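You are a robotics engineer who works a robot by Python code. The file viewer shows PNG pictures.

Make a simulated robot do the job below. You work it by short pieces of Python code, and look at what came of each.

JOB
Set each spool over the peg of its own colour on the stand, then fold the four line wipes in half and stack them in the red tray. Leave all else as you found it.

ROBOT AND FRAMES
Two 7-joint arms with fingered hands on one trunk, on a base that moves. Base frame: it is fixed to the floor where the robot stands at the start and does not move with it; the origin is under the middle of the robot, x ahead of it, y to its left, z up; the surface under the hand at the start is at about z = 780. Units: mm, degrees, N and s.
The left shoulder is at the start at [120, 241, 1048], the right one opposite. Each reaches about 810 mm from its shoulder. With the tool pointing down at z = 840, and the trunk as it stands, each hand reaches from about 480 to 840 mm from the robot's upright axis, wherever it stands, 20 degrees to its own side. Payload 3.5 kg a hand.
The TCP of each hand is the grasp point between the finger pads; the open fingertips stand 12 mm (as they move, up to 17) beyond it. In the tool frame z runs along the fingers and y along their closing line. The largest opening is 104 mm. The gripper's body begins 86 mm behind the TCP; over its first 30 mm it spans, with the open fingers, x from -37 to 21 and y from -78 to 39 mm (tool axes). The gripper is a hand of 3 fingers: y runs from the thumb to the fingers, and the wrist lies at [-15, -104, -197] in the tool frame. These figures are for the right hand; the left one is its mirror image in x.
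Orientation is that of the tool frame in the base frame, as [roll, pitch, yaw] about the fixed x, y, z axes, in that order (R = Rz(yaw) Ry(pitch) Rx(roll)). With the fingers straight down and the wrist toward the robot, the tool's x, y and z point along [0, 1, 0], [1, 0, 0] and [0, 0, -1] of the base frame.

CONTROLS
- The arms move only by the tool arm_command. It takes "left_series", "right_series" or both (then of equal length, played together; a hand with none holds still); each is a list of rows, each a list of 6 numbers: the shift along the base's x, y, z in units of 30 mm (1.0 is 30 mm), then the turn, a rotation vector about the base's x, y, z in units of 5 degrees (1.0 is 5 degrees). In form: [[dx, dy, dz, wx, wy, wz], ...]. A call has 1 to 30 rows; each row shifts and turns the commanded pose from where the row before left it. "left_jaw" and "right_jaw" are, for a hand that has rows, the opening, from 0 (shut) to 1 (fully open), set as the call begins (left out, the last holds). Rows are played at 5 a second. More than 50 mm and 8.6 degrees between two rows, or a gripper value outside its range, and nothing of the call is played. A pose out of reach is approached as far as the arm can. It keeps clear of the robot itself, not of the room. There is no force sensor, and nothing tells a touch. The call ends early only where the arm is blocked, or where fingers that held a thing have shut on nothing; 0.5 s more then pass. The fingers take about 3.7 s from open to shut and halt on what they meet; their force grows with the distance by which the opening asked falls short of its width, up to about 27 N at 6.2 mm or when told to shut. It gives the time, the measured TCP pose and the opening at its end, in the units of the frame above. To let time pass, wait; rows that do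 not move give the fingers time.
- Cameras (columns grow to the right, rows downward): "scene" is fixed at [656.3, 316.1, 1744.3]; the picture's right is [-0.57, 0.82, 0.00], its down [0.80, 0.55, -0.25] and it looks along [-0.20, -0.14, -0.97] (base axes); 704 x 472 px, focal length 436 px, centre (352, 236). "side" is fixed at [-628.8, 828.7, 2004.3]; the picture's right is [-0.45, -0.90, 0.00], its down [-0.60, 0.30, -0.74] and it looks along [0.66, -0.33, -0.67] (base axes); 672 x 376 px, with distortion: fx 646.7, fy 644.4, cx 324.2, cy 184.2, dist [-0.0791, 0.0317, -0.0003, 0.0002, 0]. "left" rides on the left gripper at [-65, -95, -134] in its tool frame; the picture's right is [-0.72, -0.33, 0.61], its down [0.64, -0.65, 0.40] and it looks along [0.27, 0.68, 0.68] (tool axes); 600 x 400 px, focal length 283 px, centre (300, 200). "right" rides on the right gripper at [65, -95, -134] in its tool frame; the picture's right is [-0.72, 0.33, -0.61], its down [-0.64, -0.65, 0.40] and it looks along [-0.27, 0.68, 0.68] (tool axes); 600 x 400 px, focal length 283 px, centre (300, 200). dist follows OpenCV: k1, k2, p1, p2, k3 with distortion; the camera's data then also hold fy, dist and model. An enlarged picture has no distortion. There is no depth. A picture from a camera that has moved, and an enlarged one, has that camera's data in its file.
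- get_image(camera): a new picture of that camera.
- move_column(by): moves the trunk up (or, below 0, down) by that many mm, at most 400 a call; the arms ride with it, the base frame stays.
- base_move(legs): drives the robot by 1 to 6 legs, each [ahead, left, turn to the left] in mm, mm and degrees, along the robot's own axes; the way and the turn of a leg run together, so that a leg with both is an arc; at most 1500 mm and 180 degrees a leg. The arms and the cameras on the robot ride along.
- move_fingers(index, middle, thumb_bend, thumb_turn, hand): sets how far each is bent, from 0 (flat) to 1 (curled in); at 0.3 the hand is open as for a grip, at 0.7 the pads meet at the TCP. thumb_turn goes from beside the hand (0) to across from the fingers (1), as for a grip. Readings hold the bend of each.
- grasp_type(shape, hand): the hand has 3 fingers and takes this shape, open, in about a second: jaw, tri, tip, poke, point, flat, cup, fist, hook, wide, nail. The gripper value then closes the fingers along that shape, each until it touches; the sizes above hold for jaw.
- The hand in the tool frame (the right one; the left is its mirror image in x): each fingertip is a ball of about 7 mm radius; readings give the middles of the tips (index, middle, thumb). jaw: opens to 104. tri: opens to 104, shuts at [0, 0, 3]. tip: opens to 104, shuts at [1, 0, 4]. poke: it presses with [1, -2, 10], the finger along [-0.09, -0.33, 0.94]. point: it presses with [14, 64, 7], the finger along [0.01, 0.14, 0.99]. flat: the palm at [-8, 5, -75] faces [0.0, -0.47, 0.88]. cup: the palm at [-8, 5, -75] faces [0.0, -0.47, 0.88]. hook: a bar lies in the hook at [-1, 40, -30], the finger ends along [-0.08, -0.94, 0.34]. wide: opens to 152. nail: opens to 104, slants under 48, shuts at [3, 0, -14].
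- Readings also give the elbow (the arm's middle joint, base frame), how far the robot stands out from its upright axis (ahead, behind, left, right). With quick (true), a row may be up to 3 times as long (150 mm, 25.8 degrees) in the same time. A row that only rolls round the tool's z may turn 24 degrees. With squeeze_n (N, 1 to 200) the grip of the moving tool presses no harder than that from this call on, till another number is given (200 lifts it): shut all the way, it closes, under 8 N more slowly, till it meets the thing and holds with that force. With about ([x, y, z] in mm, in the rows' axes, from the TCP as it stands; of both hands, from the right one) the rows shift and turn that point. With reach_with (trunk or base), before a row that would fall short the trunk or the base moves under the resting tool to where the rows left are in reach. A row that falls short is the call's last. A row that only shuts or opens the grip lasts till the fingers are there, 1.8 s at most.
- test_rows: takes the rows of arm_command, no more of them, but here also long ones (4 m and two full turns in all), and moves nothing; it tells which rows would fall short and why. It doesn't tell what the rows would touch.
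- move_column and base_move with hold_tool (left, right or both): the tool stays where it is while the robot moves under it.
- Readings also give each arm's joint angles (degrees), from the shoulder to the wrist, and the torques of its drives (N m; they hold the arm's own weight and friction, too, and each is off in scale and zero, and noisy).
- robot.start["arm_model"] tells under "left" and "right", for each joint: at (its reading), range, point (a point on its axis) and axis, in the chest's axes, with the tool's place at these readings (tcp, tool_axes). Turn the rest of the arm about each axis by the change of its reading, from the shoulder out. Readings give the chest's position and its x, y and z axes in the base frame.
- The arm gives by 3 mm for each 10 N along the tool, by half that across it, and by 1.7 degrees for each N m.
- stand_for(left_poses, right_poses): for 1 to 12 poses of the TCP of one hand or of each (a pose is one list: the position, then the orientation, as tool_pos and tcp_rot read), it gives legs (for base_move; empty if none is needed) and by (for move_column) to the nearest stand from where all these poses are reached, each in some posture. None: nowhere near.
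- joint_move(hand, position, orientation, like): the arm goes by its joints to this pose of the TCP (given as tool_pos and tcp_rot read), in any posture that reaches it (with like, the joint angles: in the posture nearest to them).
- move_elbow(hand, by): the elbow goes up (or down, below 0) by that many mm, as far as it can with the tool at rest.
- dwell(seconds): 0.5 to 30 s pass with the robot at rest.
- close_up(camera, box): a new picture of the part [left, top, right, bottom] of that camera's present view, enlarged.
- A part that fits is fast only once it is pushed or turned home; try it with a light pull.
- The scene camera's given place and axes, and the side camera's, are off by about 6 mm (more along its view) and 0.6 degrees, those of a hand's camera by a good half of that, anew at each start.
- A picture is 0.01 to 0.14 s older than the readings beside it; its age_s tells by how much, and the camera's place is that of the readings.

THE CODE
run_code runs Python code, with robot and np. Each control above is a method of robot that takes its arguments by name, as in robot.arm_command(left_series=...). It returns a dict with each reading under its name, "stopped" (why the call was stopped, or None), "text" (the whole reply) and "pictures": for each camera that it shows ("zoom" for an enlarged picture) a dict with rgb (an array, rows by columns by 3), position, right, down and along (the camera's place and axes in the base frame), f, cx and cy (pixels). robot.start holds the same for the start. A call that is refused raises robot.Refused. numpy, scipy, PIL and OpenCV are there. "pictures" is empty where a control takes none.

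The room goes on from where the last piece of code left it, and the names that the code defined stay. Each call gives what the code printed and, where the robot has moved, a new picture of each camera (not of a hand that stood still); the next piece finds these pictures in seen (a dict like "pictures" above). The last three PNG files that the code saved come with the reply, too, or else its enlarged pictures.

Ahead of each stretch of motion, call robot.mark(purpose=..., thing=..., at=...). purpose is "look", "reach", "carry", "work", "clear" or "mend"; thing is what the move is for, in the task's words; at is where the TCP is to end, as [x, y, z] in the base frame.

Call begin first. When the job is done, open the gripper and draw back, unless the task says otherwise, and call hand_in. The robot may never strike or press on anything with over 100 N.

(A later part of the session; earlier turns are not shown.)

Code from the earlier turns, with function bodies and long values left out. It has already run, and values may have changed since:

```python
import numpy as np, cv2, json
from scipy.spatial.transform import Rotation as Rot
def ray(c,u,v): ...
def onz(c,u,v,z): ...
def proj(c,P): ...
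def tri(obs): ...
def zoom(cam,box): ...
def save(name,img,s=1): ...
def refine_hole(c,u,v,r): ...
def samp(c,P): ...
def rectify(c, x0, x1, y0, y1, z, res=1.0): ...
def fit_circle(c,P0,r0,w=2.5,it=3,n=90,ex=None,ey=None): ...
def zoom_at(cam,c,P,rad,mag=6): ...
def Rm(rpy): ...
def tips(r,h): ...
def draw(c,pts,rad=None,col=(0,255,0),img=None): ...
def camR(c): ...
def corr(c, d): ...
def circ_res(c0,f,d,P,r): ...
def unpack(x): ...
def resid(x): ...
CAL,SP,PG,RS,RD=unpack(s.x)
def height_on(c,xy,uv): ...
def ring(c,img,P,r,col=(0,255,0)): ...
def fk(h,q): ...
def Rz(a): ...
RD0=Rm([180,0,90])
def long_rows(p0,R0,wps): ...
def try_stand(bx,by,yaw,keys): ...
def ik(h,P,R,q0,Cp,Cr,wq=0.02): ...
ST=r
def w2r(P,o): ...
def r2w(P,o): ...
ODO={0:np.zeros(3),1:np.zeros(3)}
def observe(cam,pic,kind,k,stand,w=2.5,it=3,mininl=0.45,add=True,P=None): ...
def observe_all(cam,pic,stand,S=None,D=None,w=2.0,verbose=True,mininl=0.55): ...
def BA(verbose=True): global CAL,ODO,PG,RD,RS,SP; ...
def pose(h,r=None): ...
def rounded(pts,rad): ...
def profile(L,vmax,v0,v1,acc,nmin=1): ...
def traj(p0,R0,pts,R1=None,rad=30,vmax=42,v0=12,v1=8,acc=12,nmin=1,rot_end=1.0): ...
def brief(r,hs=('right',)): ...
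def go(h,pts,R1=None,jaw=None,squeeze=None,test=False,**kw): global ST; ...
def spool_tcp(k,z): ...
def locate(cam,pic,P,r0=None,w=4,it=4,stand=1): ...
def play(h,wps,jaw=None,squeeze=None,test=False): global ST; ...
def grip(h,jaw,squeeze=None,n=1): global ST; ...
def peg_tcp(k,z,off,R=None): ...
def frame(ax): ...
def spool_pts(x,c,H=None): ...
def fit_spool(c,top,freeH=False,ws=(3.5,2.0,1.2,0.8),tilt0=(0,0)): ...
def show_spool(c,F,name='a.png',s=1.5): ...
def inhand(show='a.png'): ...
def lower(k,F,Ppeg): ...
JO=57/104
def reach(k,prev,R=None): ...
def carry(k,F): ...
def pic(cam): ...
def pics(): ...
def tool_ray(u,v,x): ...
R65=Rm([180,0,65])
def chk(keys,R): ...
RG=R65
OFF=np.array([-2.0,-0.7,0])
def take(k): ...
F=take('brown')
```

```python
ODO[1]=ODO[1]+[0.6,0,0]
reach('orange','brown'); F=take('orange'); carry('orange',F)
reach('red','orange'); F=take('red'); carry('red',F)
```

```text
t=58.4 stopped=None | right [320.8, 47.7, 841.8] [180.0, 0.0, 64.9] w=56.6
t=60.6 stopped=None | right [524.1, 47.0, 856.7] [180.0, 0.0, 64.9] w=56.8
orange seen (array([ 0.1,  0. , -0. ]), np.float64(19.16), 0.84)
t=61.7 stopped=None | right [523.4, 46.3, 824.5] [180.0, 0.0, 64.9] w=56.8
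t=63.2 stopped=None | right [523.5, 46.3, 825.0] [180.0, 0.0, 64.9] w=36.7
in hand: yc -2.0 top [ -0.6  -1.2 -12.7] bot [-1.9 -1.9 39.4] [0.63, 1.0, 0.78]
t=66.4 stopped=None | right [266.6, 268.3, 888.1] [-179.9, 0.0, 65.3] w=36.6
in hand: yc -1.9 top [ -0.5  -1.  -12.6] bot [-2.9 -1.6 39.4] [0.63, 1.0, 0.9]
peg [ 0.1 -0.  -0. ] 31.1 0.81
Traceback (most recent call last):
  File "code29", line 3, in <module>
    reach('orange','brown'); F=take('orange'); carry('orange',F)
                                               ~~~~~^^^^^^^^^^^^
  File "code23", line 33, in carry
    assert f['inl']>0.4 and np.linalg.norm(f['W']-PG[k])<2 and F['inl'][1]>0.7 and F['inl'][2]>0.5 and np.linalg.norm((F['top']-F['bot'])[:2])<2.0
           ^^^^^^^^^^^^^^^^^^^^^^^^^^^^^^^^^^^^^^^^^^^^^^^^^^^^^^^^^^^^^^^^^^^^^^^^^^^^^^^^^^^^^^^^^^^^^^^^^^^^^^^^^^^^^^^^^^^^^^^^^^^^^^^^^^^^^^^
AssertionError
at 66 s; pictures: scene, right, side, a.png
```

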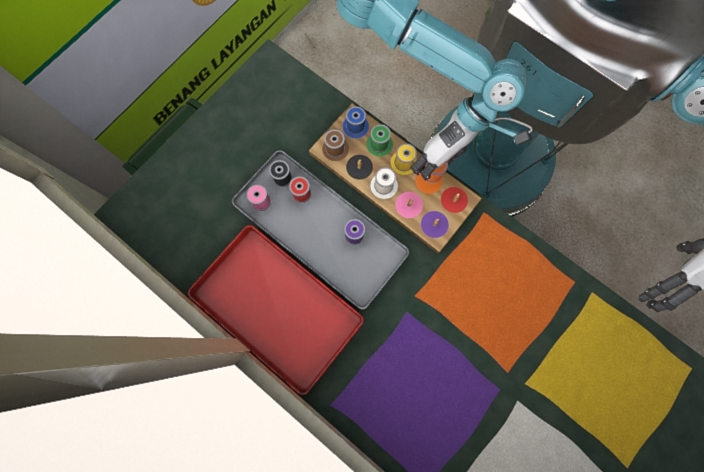

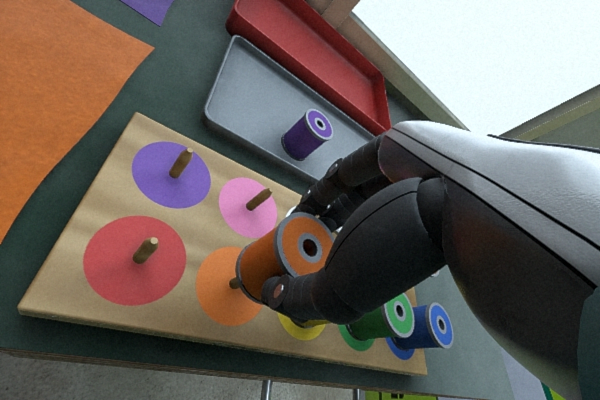

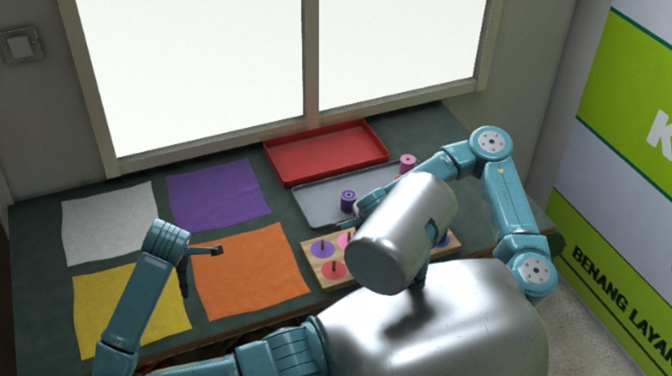

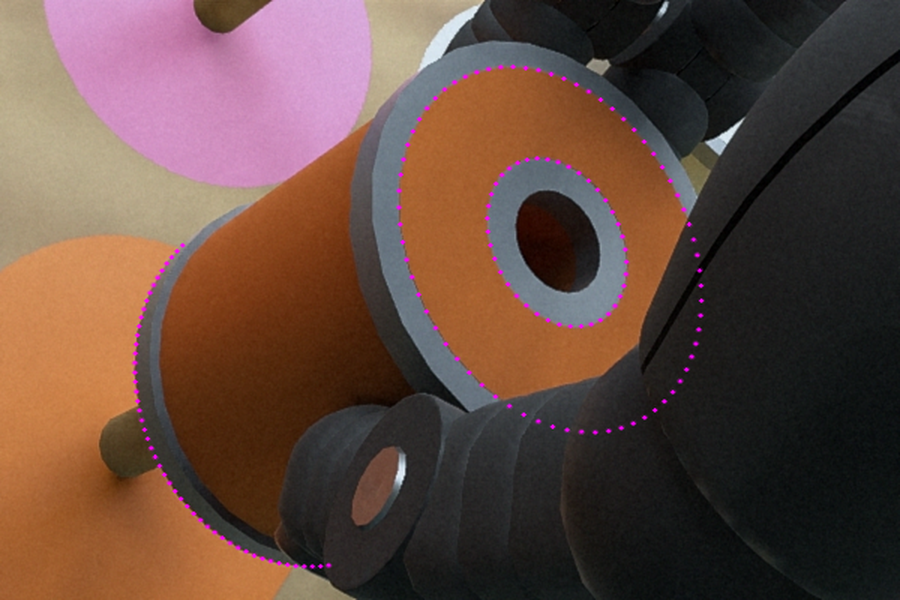

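```python
def lower(k,F,Ppeg):
    p,R=pose('right'); ax=F['ax']; rv=np.cross(ax,[0,0,1.]); tilt=np.degrees(np.linalg.norm(rv))
    R2=Rot.from_rotvec(rv).as_matrix()@R if tilt>1.0 else R
    print('corr',(Ppeg-F['bot']).round(1),'tilt',round(tilt,1))
    e=Ppeg+[0,0,0.3]-R2@F['bot_t']; zt=e[2]
    w=[(np.array([e[0],e[1],z]),R2) for z in (p[2]-3,p[2]-9,p[2]-17,p[2]-27,zt+7,zt+2,zt)]
    return play('right',w)
def seat(k):
    F=inhand()
    f=locate('right',pics()['right'],PG[k],RD,w=2.5)
    print('peg',(f['W']-PG[k]).round(1),round(f['r'],2),round(f['inl'],2))
    assert f['inl']>0.4 and np.linalg.norm(f['W']-PG[k])<2 and F['inl'][1]>0.7 and F['inl'][2]>0.5 and np.linalg.norm((F['top']-F['bot'])[:2])<4.5
    r=lower(k,F,f['P']-[0,0,0.6]); assert not r['stopped']
    F2=inhand(); print('bottom at',F2['bot'].round(1),'peg',f['P'].round(1))
    assert F2['bot'][2]<805.5
def carry(k,F):
    T=peg_tcp(k,888,F['bot_t']); p0,R0=pose('right')
    robot.mark(purpose='carry',thing=k+' spool',at=[T[0],T[1],843])
    w=traj(p0,R0,[[p0[0],p0[1],911],[T[0],T[1],909],T],RG,rad=[26,16],v0=11,v1=7,acc=12)
    r=play('right',w); assert not r['stopped']
    seat(k)
seat('orange')
reach('red','orange'); F=take('red'); carry('red',F)
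```

```text
in hand: yc -1.9 top [ -0.5  -1.  -12.6] bot [-2.9 -1.6 39.4] [0.63, 1.0, 0.92]
peg [ 0. -0. -0.] 31.09 0.83
corr [  0.8   0.7 -46.4] tilt 2.7
t=68.1 stopped=None | right [266.7, 267.9, 842.6] [179.2, -2.4, 65.3] w=36.6
in hand: yc -1.9 top [ -0.6  -0.8 -12.3] bot [-2.9 -1.5 39.8] [0.63, 1.0, 0.92]
bottom at [265.4 267.2 802.7] peg [264.6 267.1 802.9]
t=69.5 stopped=None | right [266.6, 267.8, 842.3] [179.3, -2.4, 65.3] w=55.9
t=72.3 stopped=None | right [449.5, 41.2, 857.0] [-179.9, 0.0, 65.1] w=56.1
red seen (array([ 0.3, -0.1, -0. ]), np.float64(19.19), 0.84)
t=73.5 stopped=None | right [450.7, 41.0, 824.1] [-180.0, 0.0, 65.1] w=56.1
t=75.0 stopped=None | right [450.8, 41.2, 824.4] [-180.0, 0.0, 65.1] w=35.4
in hand: yc -0.8 top [ -2.8  -0.4 -12.8] bot [-2.4 -0.7 39.3] [0.59, 1.0, 0.9]
t=78.1 stopped=None | right [272.8, 340.7, 887.8] [-180.0, 0.0, 65.1] w=34.3
in hand: yc -0.8 top [ -3.2  -0.8 -12.6] bot [-1.8 -1.1 39.5] [0.59, 1.0, 0.96]
peg [-0.2 -0.1 -0. ] 31.11 0.83
corr [ -0.2  -0.8 -46. ] tilt 1.6
t=79.8 stopped=None | right [272.9, 341.1, 842.3] [179.6, 1.4, 64.6] w=34.3
in hand: yc -0.8 top [ -3.3  -0.5 -12.4] bot [-2.1 -0.9 39.6] [0.59, 1.0, 0.96]
bottom at [271.1 338.6 802.7] peg [270.9 338.7 802.9]
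at 80 s; pictures: scene, right, side, a.png
```

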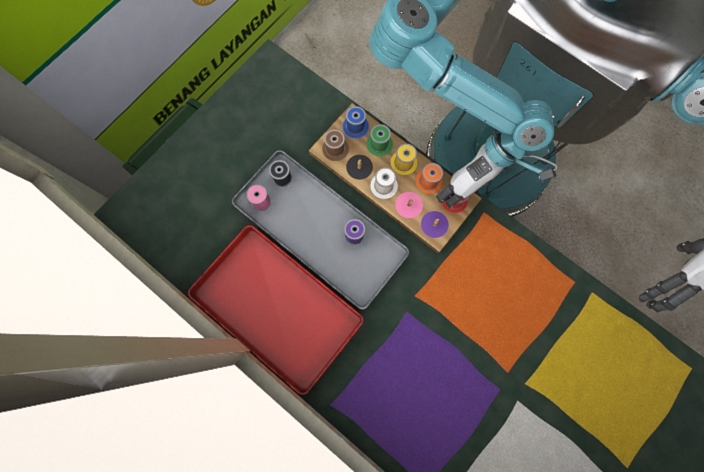

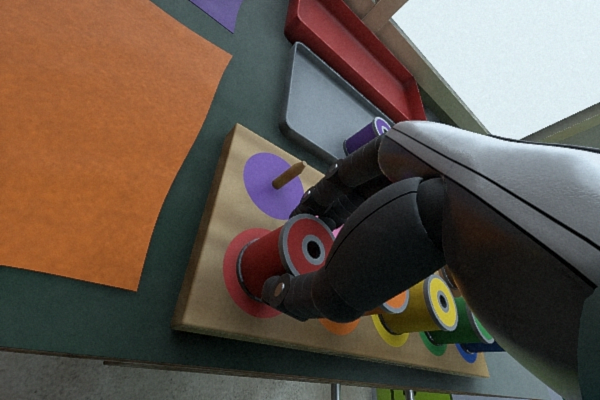

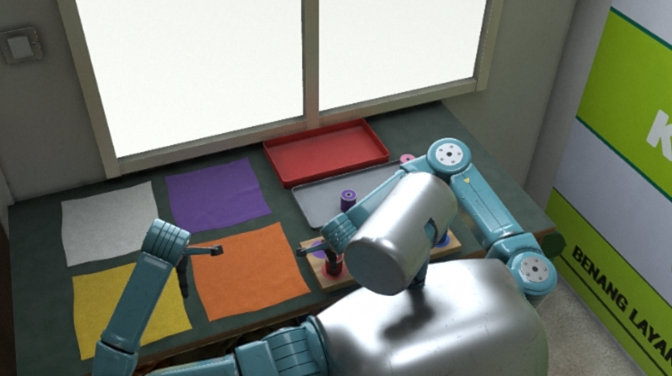

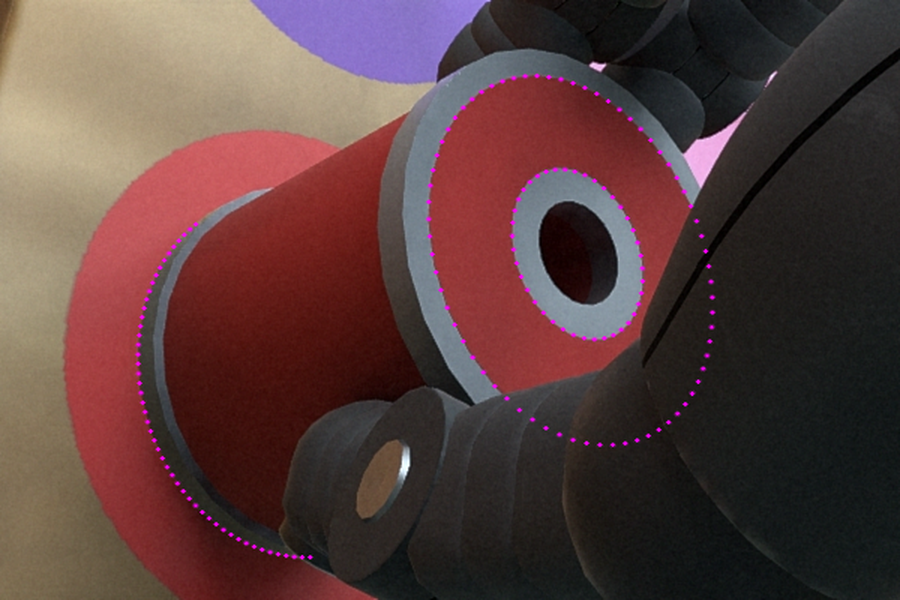

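```python
reach('pink','red'); F=take('pink'); carry('pink',F)
reach('black','pink'); F=take('black'); carry('black',F)
```

```text
t=81.2 stopped=None | right [272.9, 340.9, 842.4] [179.7, 1.4, 64.6] w=55.6
t=84.6 stopped=None | right [517.8, -24.8, 856.3] [180.0, 0.2, 65.2] w=55.8
pink seen (array([ 0.1, -0.2, -0. ]), np.float64(19.18), 0.83)
t=85.7 stopped=None | right [517.7, -25.1, 824.2] [180.0, 0.2, 65.1] w=55.8
t=87.3 stopped=None | right [517.7, -25.0, 824.7] [180.0, 0.2, 65.2] w=36.7
in hand: yc -1.8 top [ -1.7  -1.3 -12.7] bot [-1.5 -1.5 39.4] [0.63, 1.0, 0.86]
t=90.5 stopped=None | right [340.5, 261.6, 888.6] [179.9, 0.2, 65.2] w=35.9
in hand: yc -1.5 top [ -1.8  -0.9 -12.4] bot [-1.2 -1.1 39.7] [0.59, 1.0, 0.94]
peg [-0.1  0.4 -0. ] 31.11 0.82
corr [ -0.7  -0.2 -46.6] tilt 0.5
t=92.1 stopped=None | right [340.2, 260.9, 842.3] [179.6, -0.2, 65.2] w=35.9
in hand: yc -2.0 top [ -1.6  -0.7 -12.4] bot [-1.9 -1.1 39.7] [0.61, 1.0, 0.92]
bottom at [338.7 259.7 802.6] peg [338.3 260.7 802.9]
t=93.4 stopped=None | right [340.0, 261.0, 842.0] [179.7, -0.2, 65.2] w=57.0
t=96.2 stopped=None | right [444.0, -18.3, 856.6] [-180.0, 0.0, 65.0] w=57.0
black seen (array([ 0.3, -0.1, -0. ]), np.float64(19.18), 0.86)
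t=97.4 stopped=None | right [444.0, -18.0, 824.6] [-180.0, 0.0, 65.0] w=57.0
t=98.9 stopped=None | right [443.8, -18.4, 824.8] [180.0, 0.0, 64.9] w=36.9
in hand: yc -2.1 top [ -2.3  -1.4 -12.8] bot [-1.  -1.9 39.3] [0.6, 1.0, 0.8]
t=101.4 stopped=None | right [327.4, 117.6, 888.4] [180.0, 0.0, 65.0] w=36.0
in hand: yc -2.1 top [ -1.8  -1.6 -12.6] bot [-1.7 -2.  39.5] [0.64, 1.0, 0.94]
peg [-0.1  0.1 -0. ] 31.16 0.79
corr [  0.4   0.2 -46.7] tilt 0.4
t=103.1 stopped=None | right [328.1, 117.7, 842.3] [-180.0, 0.0, 64.9] w=36.0
in hand: yc -2.1 top [ -1.9  -1.8 -12.7] bot [-1.9 -1.9 39.4] [0.63, 1.0, 0.94]
bottom at [325.5 116.8 802.9] peg [325.2 117.1 802.9]
at 103 s; pictures: scene, right, side, a.png
```

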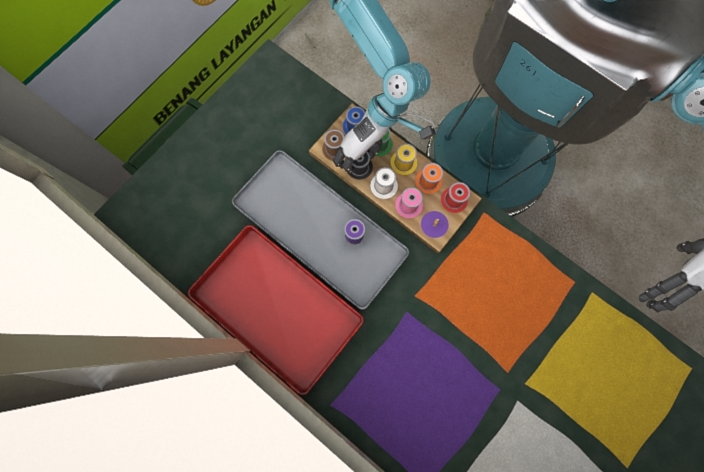

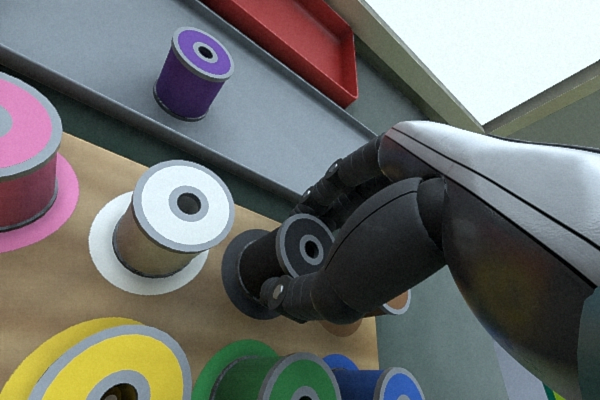

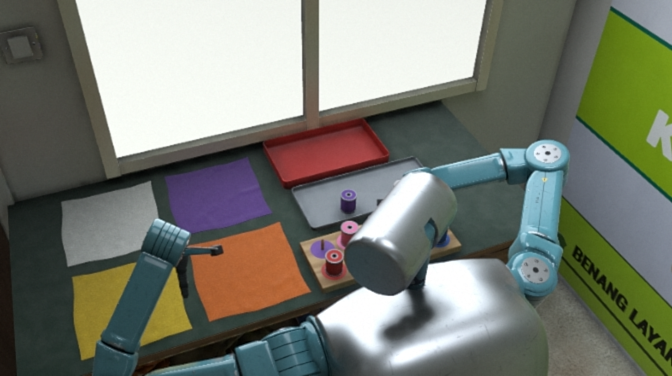

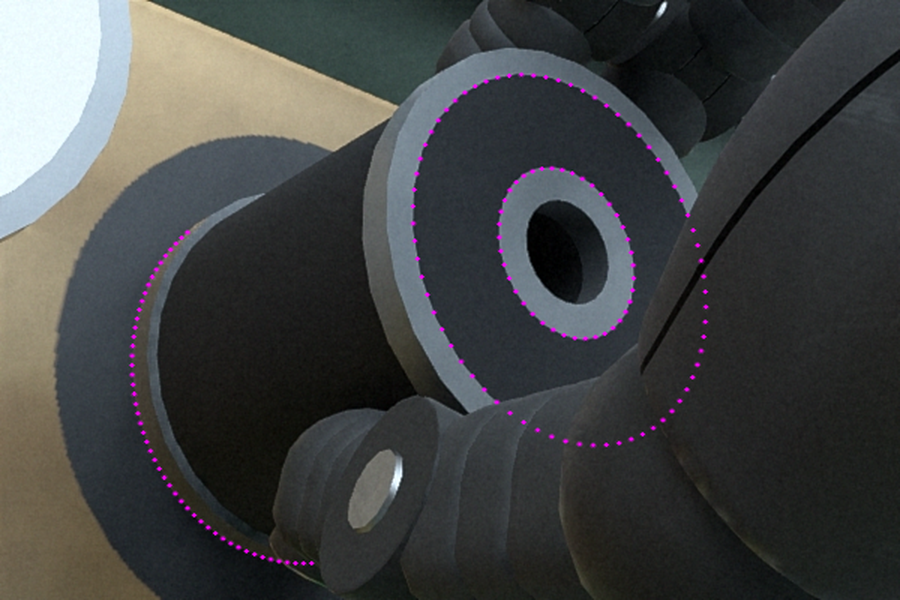

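```python
WP={}
WP['sc_orange']=zoom('scene',[405,205,585,380]);WP['sc_purple']=zoom('scene',[322,305,510,472]);WP['sc_yellow']=zoom('scene',[515,285,700,472]);WP['sc_white']=zoom('scene',[455,380,610,472]);WP['sc_tray']=zoom('scene',[180,215,372,402])
WP['sd_white']=zoom('side',[50,170,180,275]);WP['sd_purple']=zoom('side',[155,150,285,245]);WP['sd_yellow']=zoom('side',[60,245,205,368]);WP['sd_orange']=zoom('side',[180,215,320,330]);WP['sd_tray']=zoom('side',[255,112,397,195])
WP['L']=pic('left')
reach('purple','black'); F=take('purple'); carry('purple',F)
```

```text
t=104.6 stopped=None | right [327.9, 117.7, 841.9] [-180.0, 0.0, 64.9] w=57.0
t=106.7 stopped=None | right [462.8, 196.3, 856.4] [-180.0, 0.0, 64.9] w=57.1
purple seen (array([-0.1, -0. , -0. ]), np.float64(19.17), 0.87)
t=107.8 stopped=None | right [463.2, 196.7, 825.0] [180.0, 0.0, 65.0] w=57.1
t=109.3 stopped=None | right [463.2, 196.6, 825.3] [180.0, 0.0, 65.0] w=37.7
in hand: yc -1.2 top [ -2.1  -1.  -11.8] bot [-1.7 -0.8 40.3] [0.63, 1.0, 0.72]
t=111.7 stopped=None | right [346.2, 333.7, 887.9] [179.9, 0.0, 64.9] w=37.7
in hand: yc -1.2 top [ -2.6  -1.3 -11.8] bot [-0.9 -1.  40.2] [0.6, 1.0, 0.94]
peg [-0.1  0.1 -0. ] 31.19 0.78
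corr [ -0.2  -1.  -45.4] tilt 1.9
t=113.4 stopped=None | right [347.1, 333.3, 843.1] [-179.5, 2.0, 64.9] w=37.6
in hand: yc -1.2 top [ -2.8  -1.1 -11.8] bot [-1.2 -0.7 40.3] [0.6, 1.0, 0.92]
bottom at [345.1 331.4 802.9] peg [344.8 332.3 802.9]
at 113 s; pictures: scene, right, side, a.png
```

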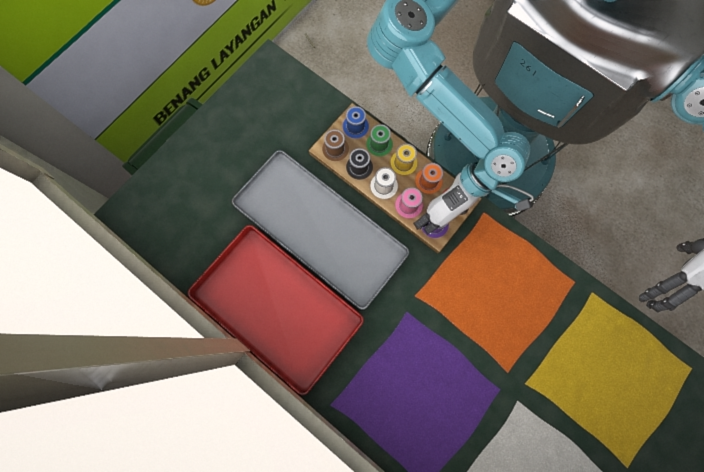

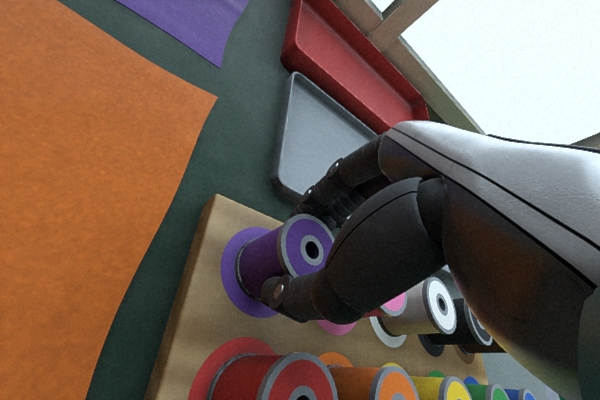

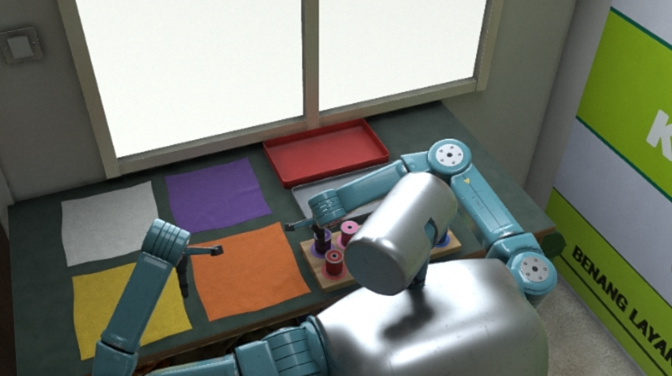

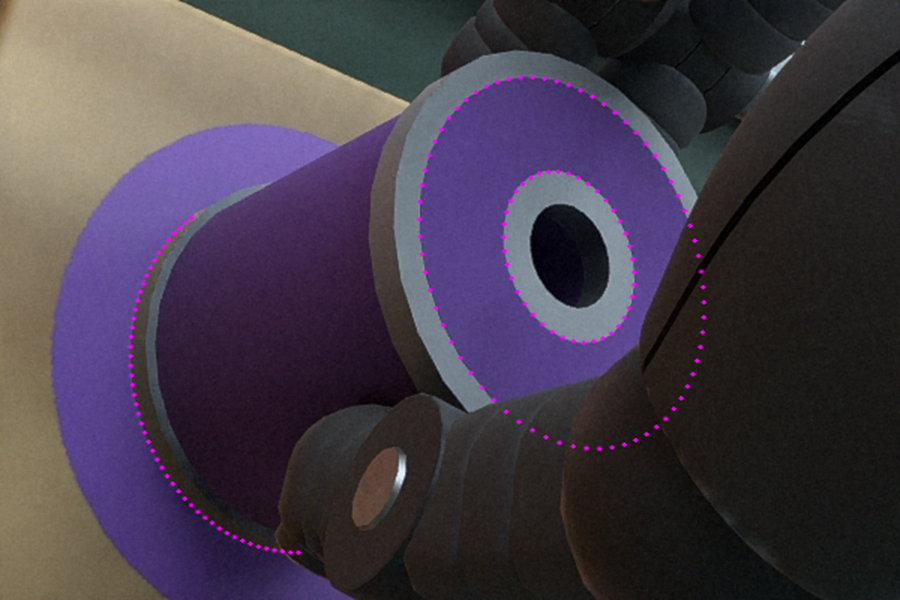

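```python
a=SP['yellow']-SP['pink']; HD=np.degrees(np.arctan2(-a[0],a[1])); print(HD)
a=PG['red']-PG['blue']; print(np.degrees(np.arctan2(-a[0],a[1])))
RT=Rz(HD)
def t2w(P): return np.array(P,float)@RT.T
def w2t(P): return np.array(P,float)@RT
def rect_t(c,u0,u1,v0,v1,z,res=0.5,odo=None):
    us=np.arange(u1,u0,-res)-res/2; vs=np.arange(v1,v0,-res)-res/2
    U,V=np.meshgrid(us,vs,indexing='ij'); P=t2w(np.stack([U,V,np.full_like(U,z)],-1).reshape(-1,3))
    if odo is not None: P=w2r(P,odo)
    return np.nan_to_num(samp(c,P.reshape(U.shape+(3,))))
def grid(img,u0,u1,v0,v1,res,step=50):
    img=np.ascontiguousarray(img.astype(np.uint8))
    for u in np.arange(np.ceil(u0/step)*step,u1,step):
        y=int((u1-u)/res); cv2.line(img,(0,y),(12,y),(255,255,255),1); cv2.putText(img,str(int(u)),(14,y+4),0,0.4,(255,255,255),1)
        for v in np.arange(np.ceil(v0/step)*step,v1,step): cv2.drawMarker(img,(int((v1-v)/res),y),(255,255,255),cv2.MARKER_CROSS,5,1)
    for v in np.arange(np.ceil(v0/step)*step,v1,step):
        x=int((v1-v)/res); cv2.putText(img,str(int(v)),(x-12,12),0,0.4,(255,255,255),1)
    return img
def seg_corners(img,seed):
    lab=cv2.cvtColor(cv2.GaussianBlur(img.astype(np.uint8),(0,0),1.0),cv2.COLOR_RGB2LAB).astype(float)
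    c=np.median(lab[seed[0]-20:seed[0]+20,seed[1]-20:seed[1]+20].reshape(-1,3),0)
    bgp=lab[3:10][img[3:10].sum(2)>0]; bg=np.median(bgp,0) if len(bgp) else lab[-8:].reshape(-1,3).mean(0)
    return lab,c,bg
WC=dict(orange=(340,550),purple=(628,550),yellow=(340,840),white=(628,840))
WM={}
ims=[]
for k,(u,v) in WC.items():
    row=[]
    for pre,cam in(('sc','scene'),('sd','side')):
        img=rect_t(corr(WP[pre+'_'+k],CAL[cam]),u-145,u+145,v-145,v+145,782,0.5); row.append(grid(img,u-145,u+145,v-145,v+145,0.5)); WM[pre,k]=img
    ims.append(row)
save('a.png',np.vstack([np.hstack([ims[3][1],ims[1][0]]),np.hstack([ims[2][0],ims[0][0]])]))
save('b.png',np.vstack([np.hstack([ims[3][0],ims[1][1]]),np.hstack([ims[2][1],ims[0][1]])]))
t1=grid(rect_t(corr(WP['sc_tray'],CAL['scene']),540,820,0,400,812,0.5),540,820,0,400,0.5);t2=grid(rect_t(corr(WP['sd_tray'],CAL['side']),540,820,0,400,812,0.5),540,820,0,400,0.5)
save('c.png',np.vstack([t1,t2]))
```

```text
-4.848593806449266
-5.0060179059330965
at 113 s; pictures: a.png, b.png, c.png
```

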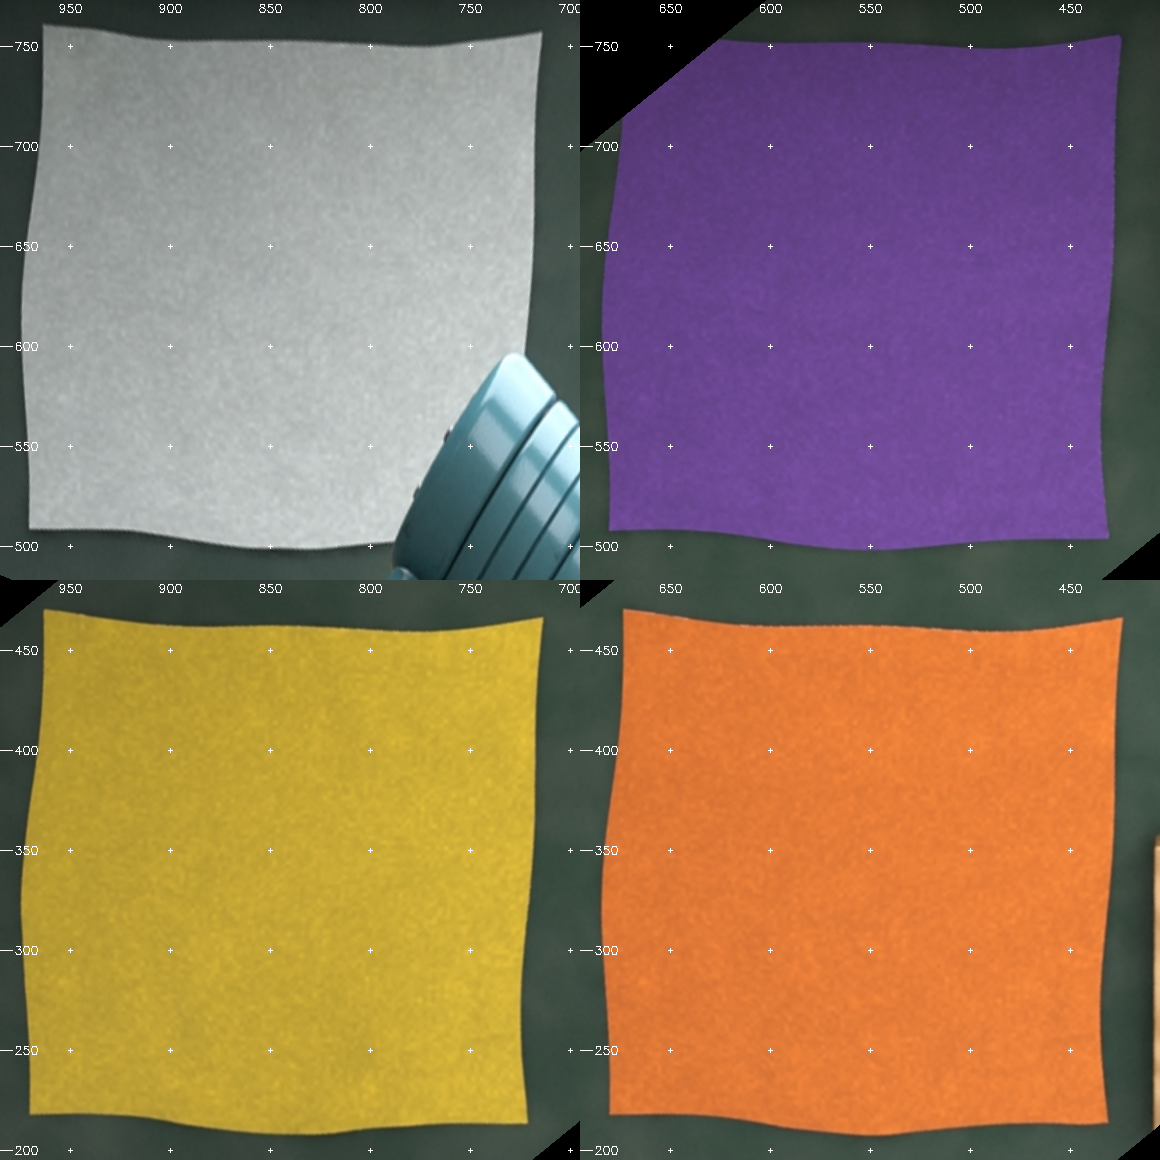

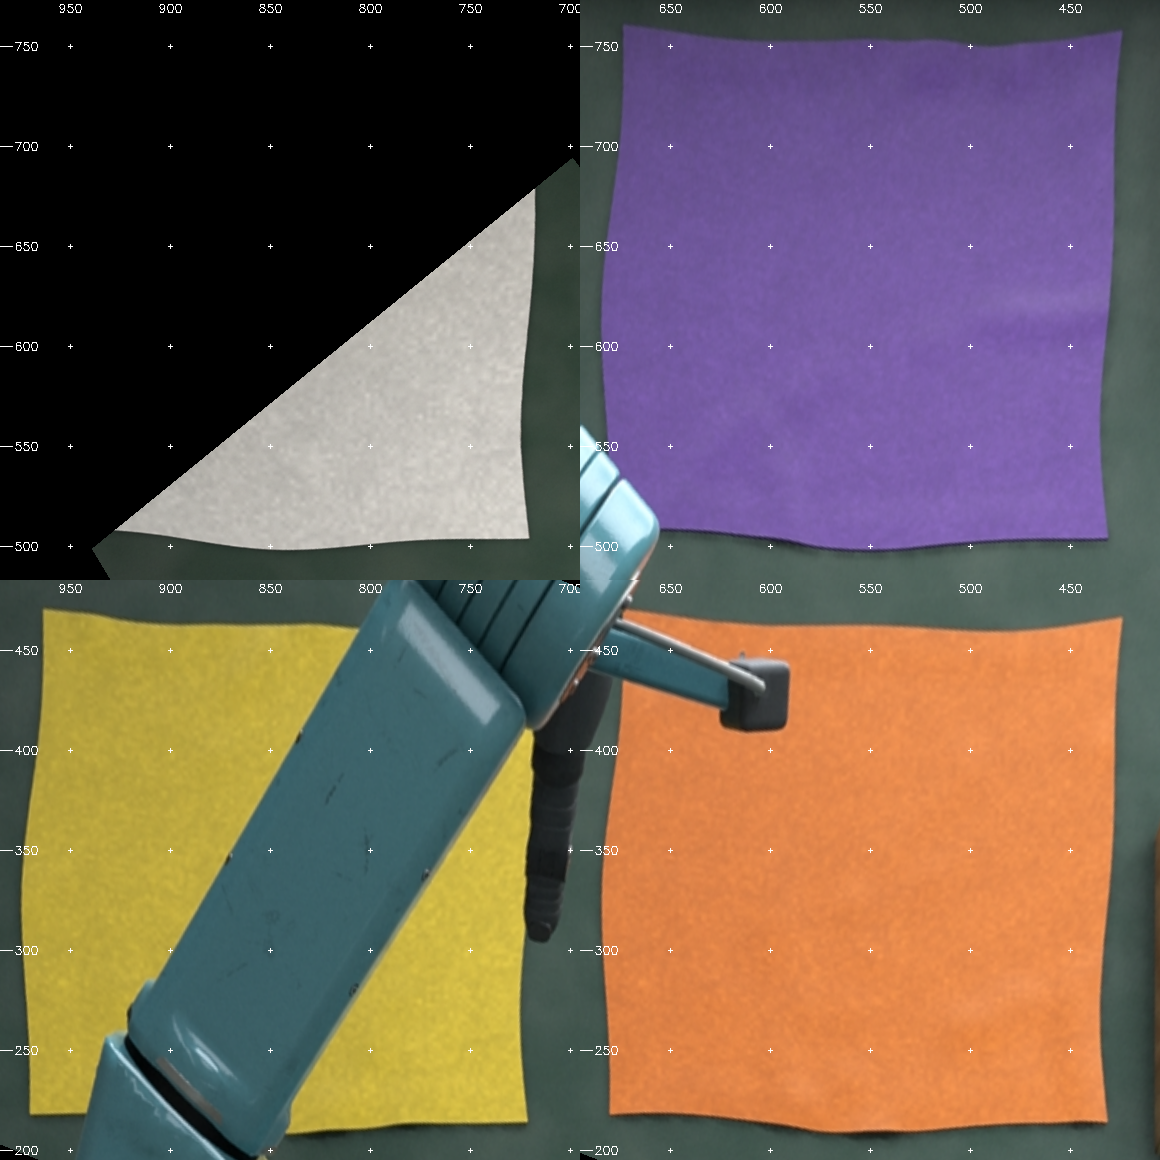

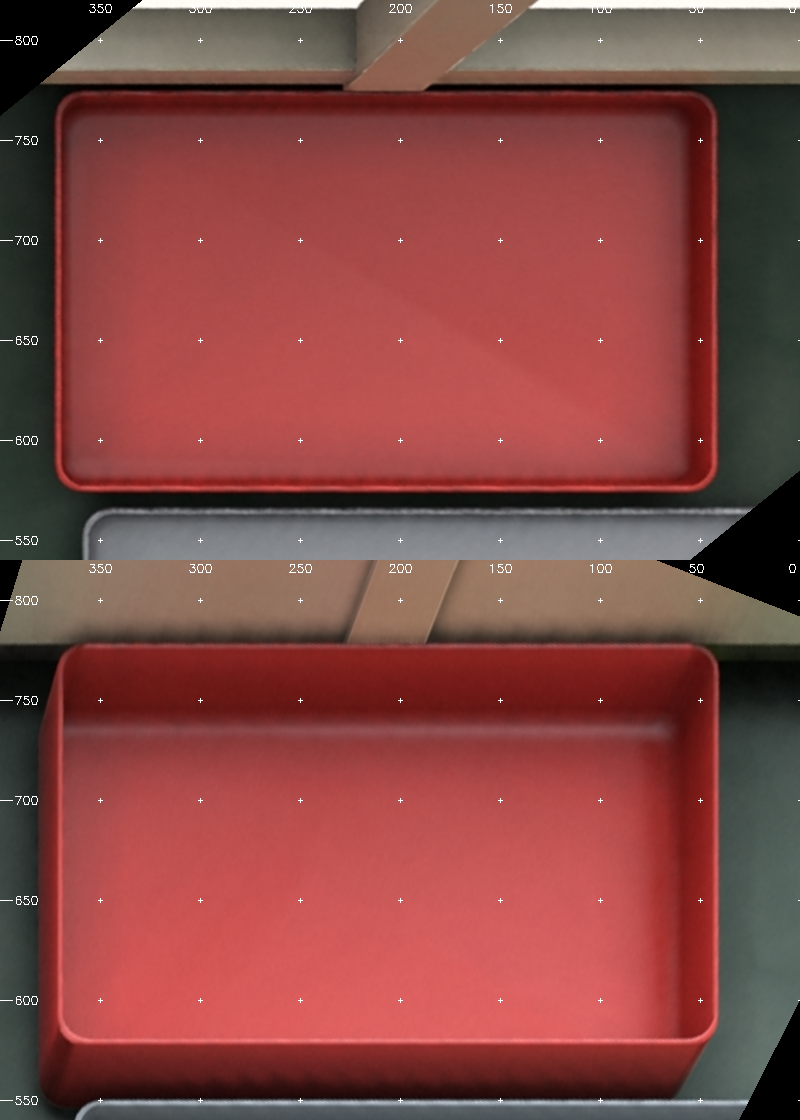

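```python
def find_corner(img,r0,c0,R=30):
    g=cv2.cvtColor(img.astype(np.uint8),cv2.COLOR_RGB2LAB).astype(float)
    return g
# match the cloth outline seen by the right hand camera with the scene view at several heights
cr=corr(zoom('right',[0,0,300,400]),CAL['right']); csn=corr(WP['sc_orange'],CAL['scene']); csd=corr(WP['sd_orange'],CAL['side'])
def omask(img): 
    m=(img[...,0]-img[...,1]); return np.clip(m/np.percentile(m,90),0,1)>0.5
for z in (779,780,781,782,783,784):
    A=omask(rect_t(cr,400,490,400,500,z,0.25,ODO[1]));B=omask(rect_t(csn,400,490,400,500,z,0.25));C=omask(rect_t(csd,400,490,400,500,z,0.25))
    def e(M): return (490-0.25*np.argmax(M[:,100:240],0).mean()).round(2),(400+0.25*np.argmax(M[150:300,::-1],1).mean()).round(2)
    print(z,e(A),e(B),e(C))
def t2r(P,odo=None): return w2r(t2w(P),ODO[CUR] if odo is None else odo)
def r2t(P,odo=None): return w2t(r2w(P,ODO[CUR] if odo is None else odo))
CUR=1
def RTool(tilt=0,yaw=0):
    # tilt>0: fingers point forward-down
    return Rz(HD+ODO[CUR][2]+yaw)@Rot.from_euler('y',-tilt,degrees=True).as_matrix()@RD0
def test2(wl,wr):
    print(robot.test_rows(left_series=long_rows(*pose('left'),wl),right_series=long_rows(*pose('right'),wr))['text'])
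R=RTool()
pr,Rr=pose('right')
wl=[(t2r([300,690,940]),R),(t2r([341,656,830]),R),(t2r([341,656,791]),R),(t2r([341,656,965]),R),(t2r([440,500,965]),RTool(10))]
wr=[(pr+[0,0,55],Rr),(t2r([338,452,830]),R),(t2r([338,452,791]),R),(t2r([338,452,965]),R),(t2r([437,296,965]),RTool(10))]
test2(wl,wr)
print(r2t(pose('left')[0]),r2t(pr),r2t([*ST['robot x, y, heading'][:2],0]))
```

```text
779 (np.float64(464.25), np.float64(426.56)) (np.float64(460.66), np.float64(426.6)) (np.float64(463.83), np.float64(426.06))
780 (np.float64(463.12), np.float64(426.7)) (np.float64(460.82), np.float64(426.56)) (np.float64(462.91), np.float64(426.28))
781 (np.float64(462.03), np.float64(426.8)) (np.float64(460.99), np.float64(426.52)) (np.float64(462.0), np.float64(426.5))
782 (np.float64(460.91), np.float64(426.9)) (np.float64(461.16), np.float64(426.47)) (np.float64(461.09), np.float64(426.72))
783 (np.float64(459.82), np.float64(427.02)) (np.float64(461.33), np.float64(426.44)) (np.float64(460.16), np.float64(426.95))
784 (np.float64(458.72), np.float64(427.12)) (np.float64(461.48), np.float64(426.4)) (np.float64(459.25), np.float64(427.18))
every row is in reach
left fingertips at the last pose, as now bent (base frame): [[539.0, 448.0, 972.0], [542.0, 465.0, 971.0], [425.0, 464.0, 953.0]]
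right fingertips at the last pose, as now bent (base frame): [[486.0, 260.0, 965.0], [486.0, 243.0, 965.0], [434.0, 259.0, 957.0]]
[198.73284247 723.13406629 998.1       ] [316.5696085 362.7201146 843.1      ] [-232.69071465  352.75279738    0.        ]
at 113 s; pictures: scene, side, 351_zoom.png
```

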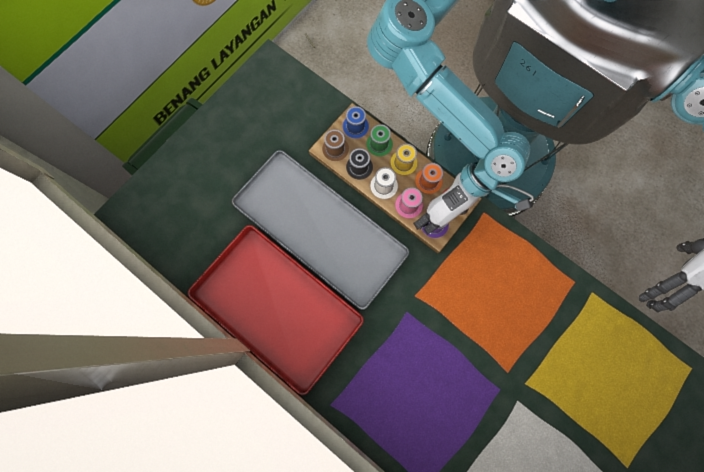

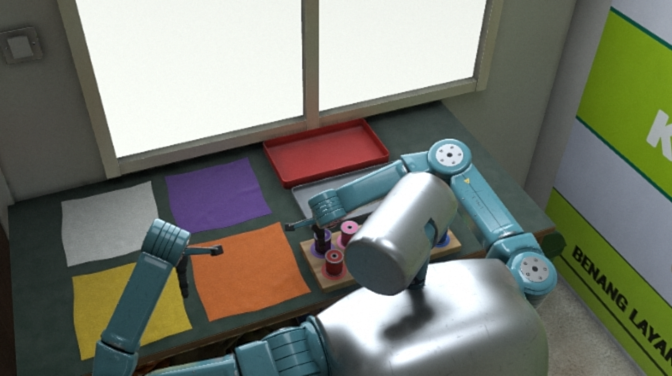

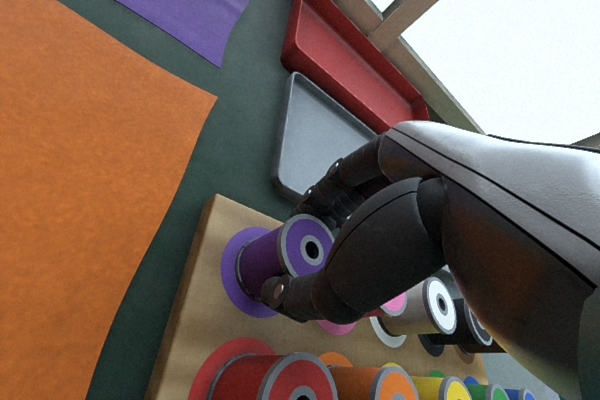

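```python
def play2(wl,wr,jl=None,jr=None,squeeze=None,test=False):
    global ST
    n=max(len(wl),len(wr)); wl=list(wl)+[wl[-1]]*(n-len(wl)); wr=list(wr)+[wr[-1]]*(n-len(wr))
    a=dict(left_series=long_rows(*pose('left'),wl),right_series=long_rows(*pose('right'),wr))
    if test: print(n,robot.test_rows(**a)['text']); return
    if jl is not None: a['left_jaw']=float(jl)
    if jr is not None: a['right_jaw']=float(jr)
    if squeeze is not None: a['squeeze_n']=squeeze
    ST=robot.arm_command(**a); brief2(); return ST
def brief2():
    print('t',ST['time'],ST['stopped'],*[f"| {h} {r2t(ST[h+'_tool_pos']).round(1)} {ST[h+'_tcp_rot']} w={ST[h+'_width']}" for h in('left','right')])
def both(ptsl,ptsr,R1,Rr1=None,**kw):
    Rr1=R1 if Rr1 is None else Rr1
    wl=traj(*pose('left'),ptsl,R1,**kw); wr=traj(*pose('right'),ptsr,Rr1,**kw)
    n=max(len(wl),len(wr)); kw['nmin']=n
    return traj(*pose('left'),ptsl,R1,**kw),traj(*pose('right'),ptsr,Rr1,**kw)
p0,R0=pose('right')
robot.mark(purpose='clear',thing='purple spool',at=[p0[0],p0[1],885])
grip('right',JO)
GL=np.array([341,655,791.]);GR=np.array([338,454,791.])
robot.mark(purpose='reach',thing='orange line wipe',at=list(t2r(GR)))
p0,R0=pose('right');R=RTool()
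wr=traj(p0,R0,[[p0[0],p0[1],892],t2r([*GR[:2],892]),t2r([*GR[:2],815])],R,rad=[18,35],v0=12,v1=9,nmin=11,rot_end=0.8)
wl=traj(*pose('left'),[t2r([*GL[:2],870]),t2r([*GL[:2],815])],R,rad=40,v0=12,v1=9,nmin=len(wr))
print(len(wl),len(wr))
r=play2(wl,wr,jl=38/104)
print(r['left_fingertips'],r['right_fingertips'])
```

```text
t=114.8 stopped=None | right [347.1, 333.4, 843.0] [-179.5, 2.0, 64.9] w=55.6
11 11
t 117.4 None | left [341.  654.7 814.3] [-179.9, 0.1, 84.9] w=36.7 | right [337.9 454.6 815.1] [-179.9, -0.1, 85.0] w=55.8
[[-6.4, 25.4, 4.8], [11.0, 25.8, 4.3], [-0.3, -27.9, 2.1]] [[6.0, 34.5, 2.7], [-10.4, 34.6, 3.8], [-0.1, -36.2, 2.8]]
at 117 s; pictures: scene, right, left, side
```

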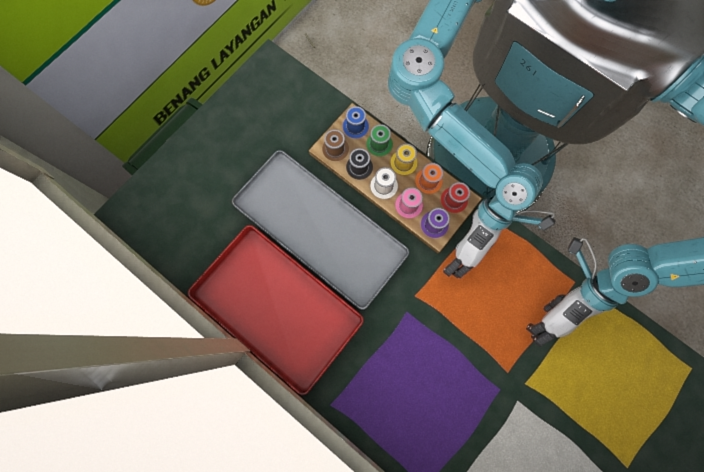

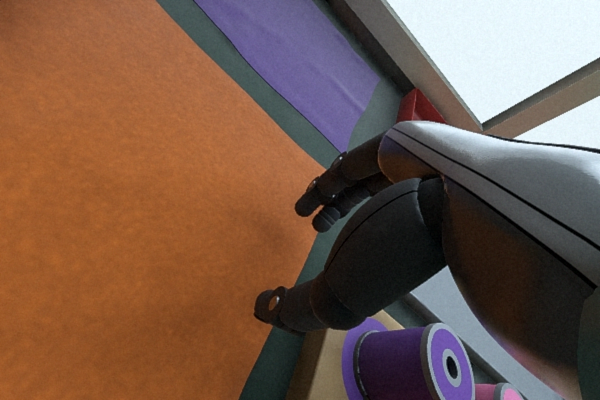

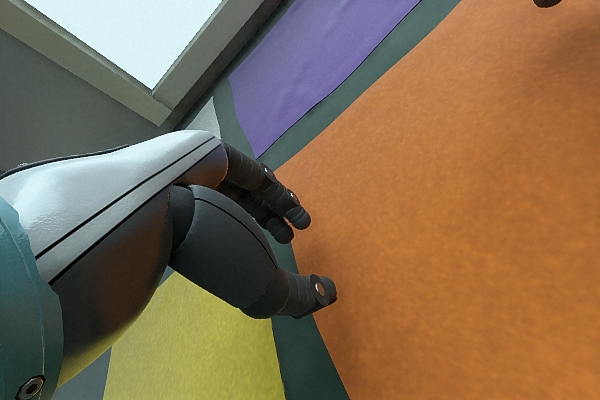

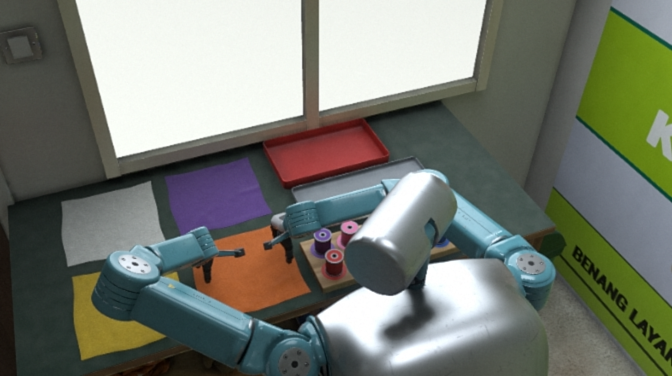

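```python
tq0={h:np.array(ST[h+'_joint torques']) for h in('left','right')}
zs=(808,802,797,794,792,791)
r=play2([(t2r([*GL[:2],z]),R) for z in zs],[(t2r([*GR[:2],z]),R) for z in zs],jr=38/104)
for h in('left','right'): print(r[h+'_fingertips'],r[h+'_bend'],np.array(r[h+'_joint torques'])-tq0[h],r2t(tips(r,h)).round(1).tolist())
a=zoom('left',[220,170,400,350]);b=zoom('right',[200,170,380,350]);save('a.png',np.hstack([a['rgb'],b['rgb']]))
```

```text
t 119.1 None | left [341.4 654.8 792.6] [179.7, -0.2, 84.9] w=36.7 | right [338.1 454.2 792.3] [-180.0, -0.1, 85.0] w=38.1
[[-6.4, 25.4, 4.8], [11.0, 25.8, 4.3], [-0.3, -27.9, 2.1]] [0.55, 0.56, 0.56, 1.0] [-0.23  0.05 -0.8   0.42  0.19  0.01 -0.03] [[366.8, 648.4, 787.9], [367.2, 665.8, 788.5], [313.5, 654.6, 790.4]]
[[6.1, 26.0, 4.6], [-10.5, 25.0, 3.2], [-0.7, -25.9, 3.7]] [0.56, 0.56, 0.54, 1.0] [-2.77 -0.51 -0.83  0.92  0.38  0.    0.02] [[364.1, 460.3, 787.7], [363.1, 443.7, 789.1], [312.2, 453.5, 788.6]]
at 119 s; pictures: scene, right, left, side, a.png
```

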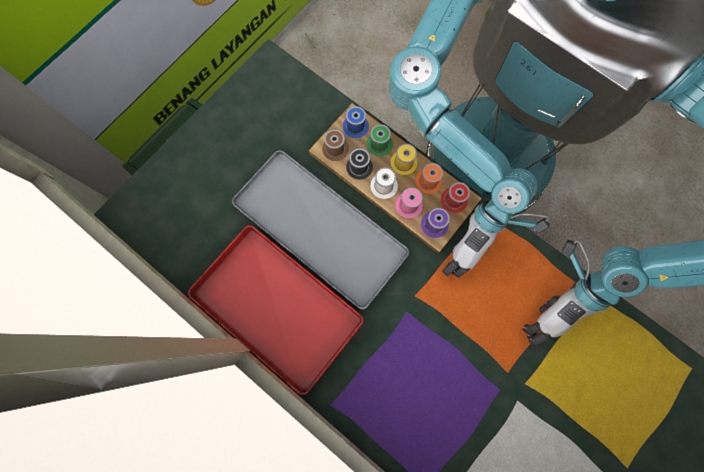

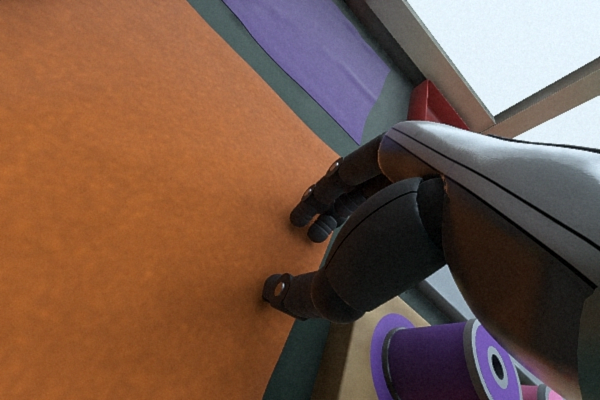

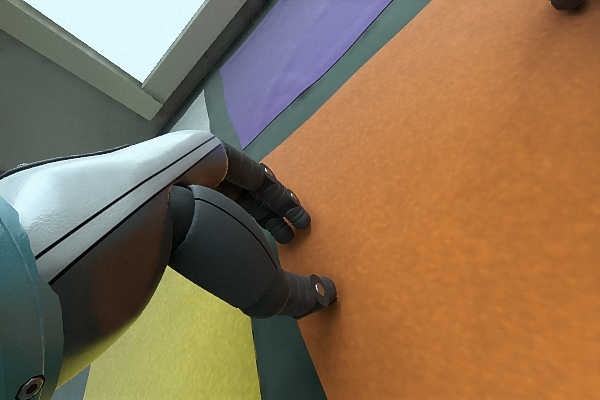

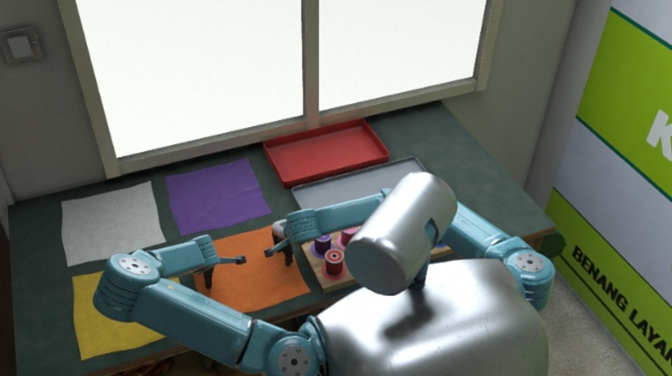

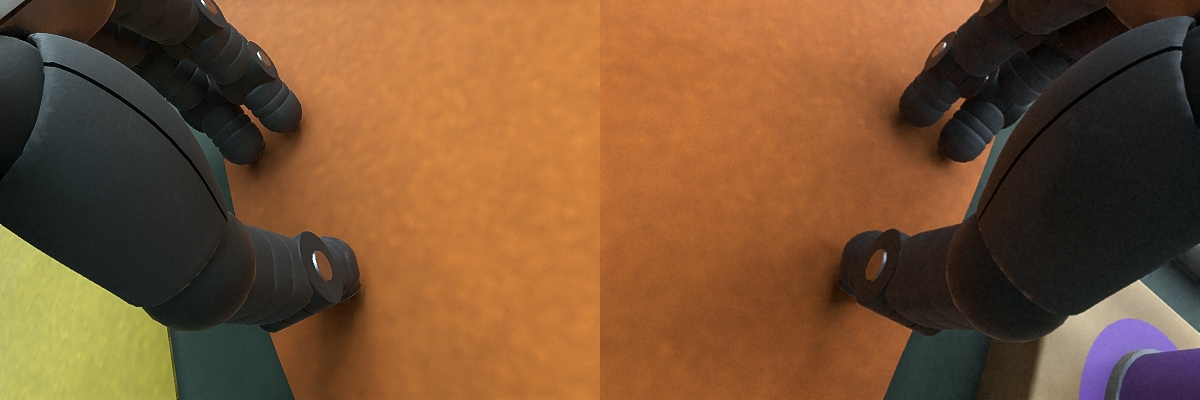

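```python
robot.mark(purpose='work',thing='orange line wipe',at=list(t2r(GR)))
rows=[[0,0,-1.0/30,0,0,0]]+[[0]*6]*7
ST=r=robot.arm_command(left_series=rows,right_series=rows,left_jaw=0,right_jaw=0,squeeze_n=200); brief2()
for h in('left','right'): print(r[h+'_fingertips'],r[h+'_bend'],np.array(r[h+'_joint torques'])-tq0[h])
a=zoom('left',[220,170,400,350]);b=zoom('right',[200,170,380,350]);save('a.png',np.hstack([a['rgb'],b['rgb']]))
a=zoom('scene',[405,205,585,380]);b=zoom('side',[180,215,320,330]);save('b.png',a['rgb']);save('c.png',b['rgb'])
```

```text
t 121.2 None | left [340.6 655.3 791. ] [179.8, -0.2, 84.9] w=0.0 | right [338.  454.5 791.7] [-179.9, -0.2, 85.0] w=0.7
[[-7.5, -1.3, 1.5], [12.3, -2.3, -0.1], [1.2, 2.3, -2.4]] [0.73, 0.73, 0.73, 1.0] [-0.23 -0.47 -0.38 -0.08 -0.01 -0.03  0.01]
[[6.0, -2.7, 2.1], [-9.2, -1.7, 1.6], [-2.1, -13.9, 2.0]] [0.72, 0.73, 0.63, 1.0] [-3.11 -0.39 -1.02  0.74  0.29  0.1  -0.08]
at 122 s; pictures: scene, right, left, side, a.png, b.png, c.png
```

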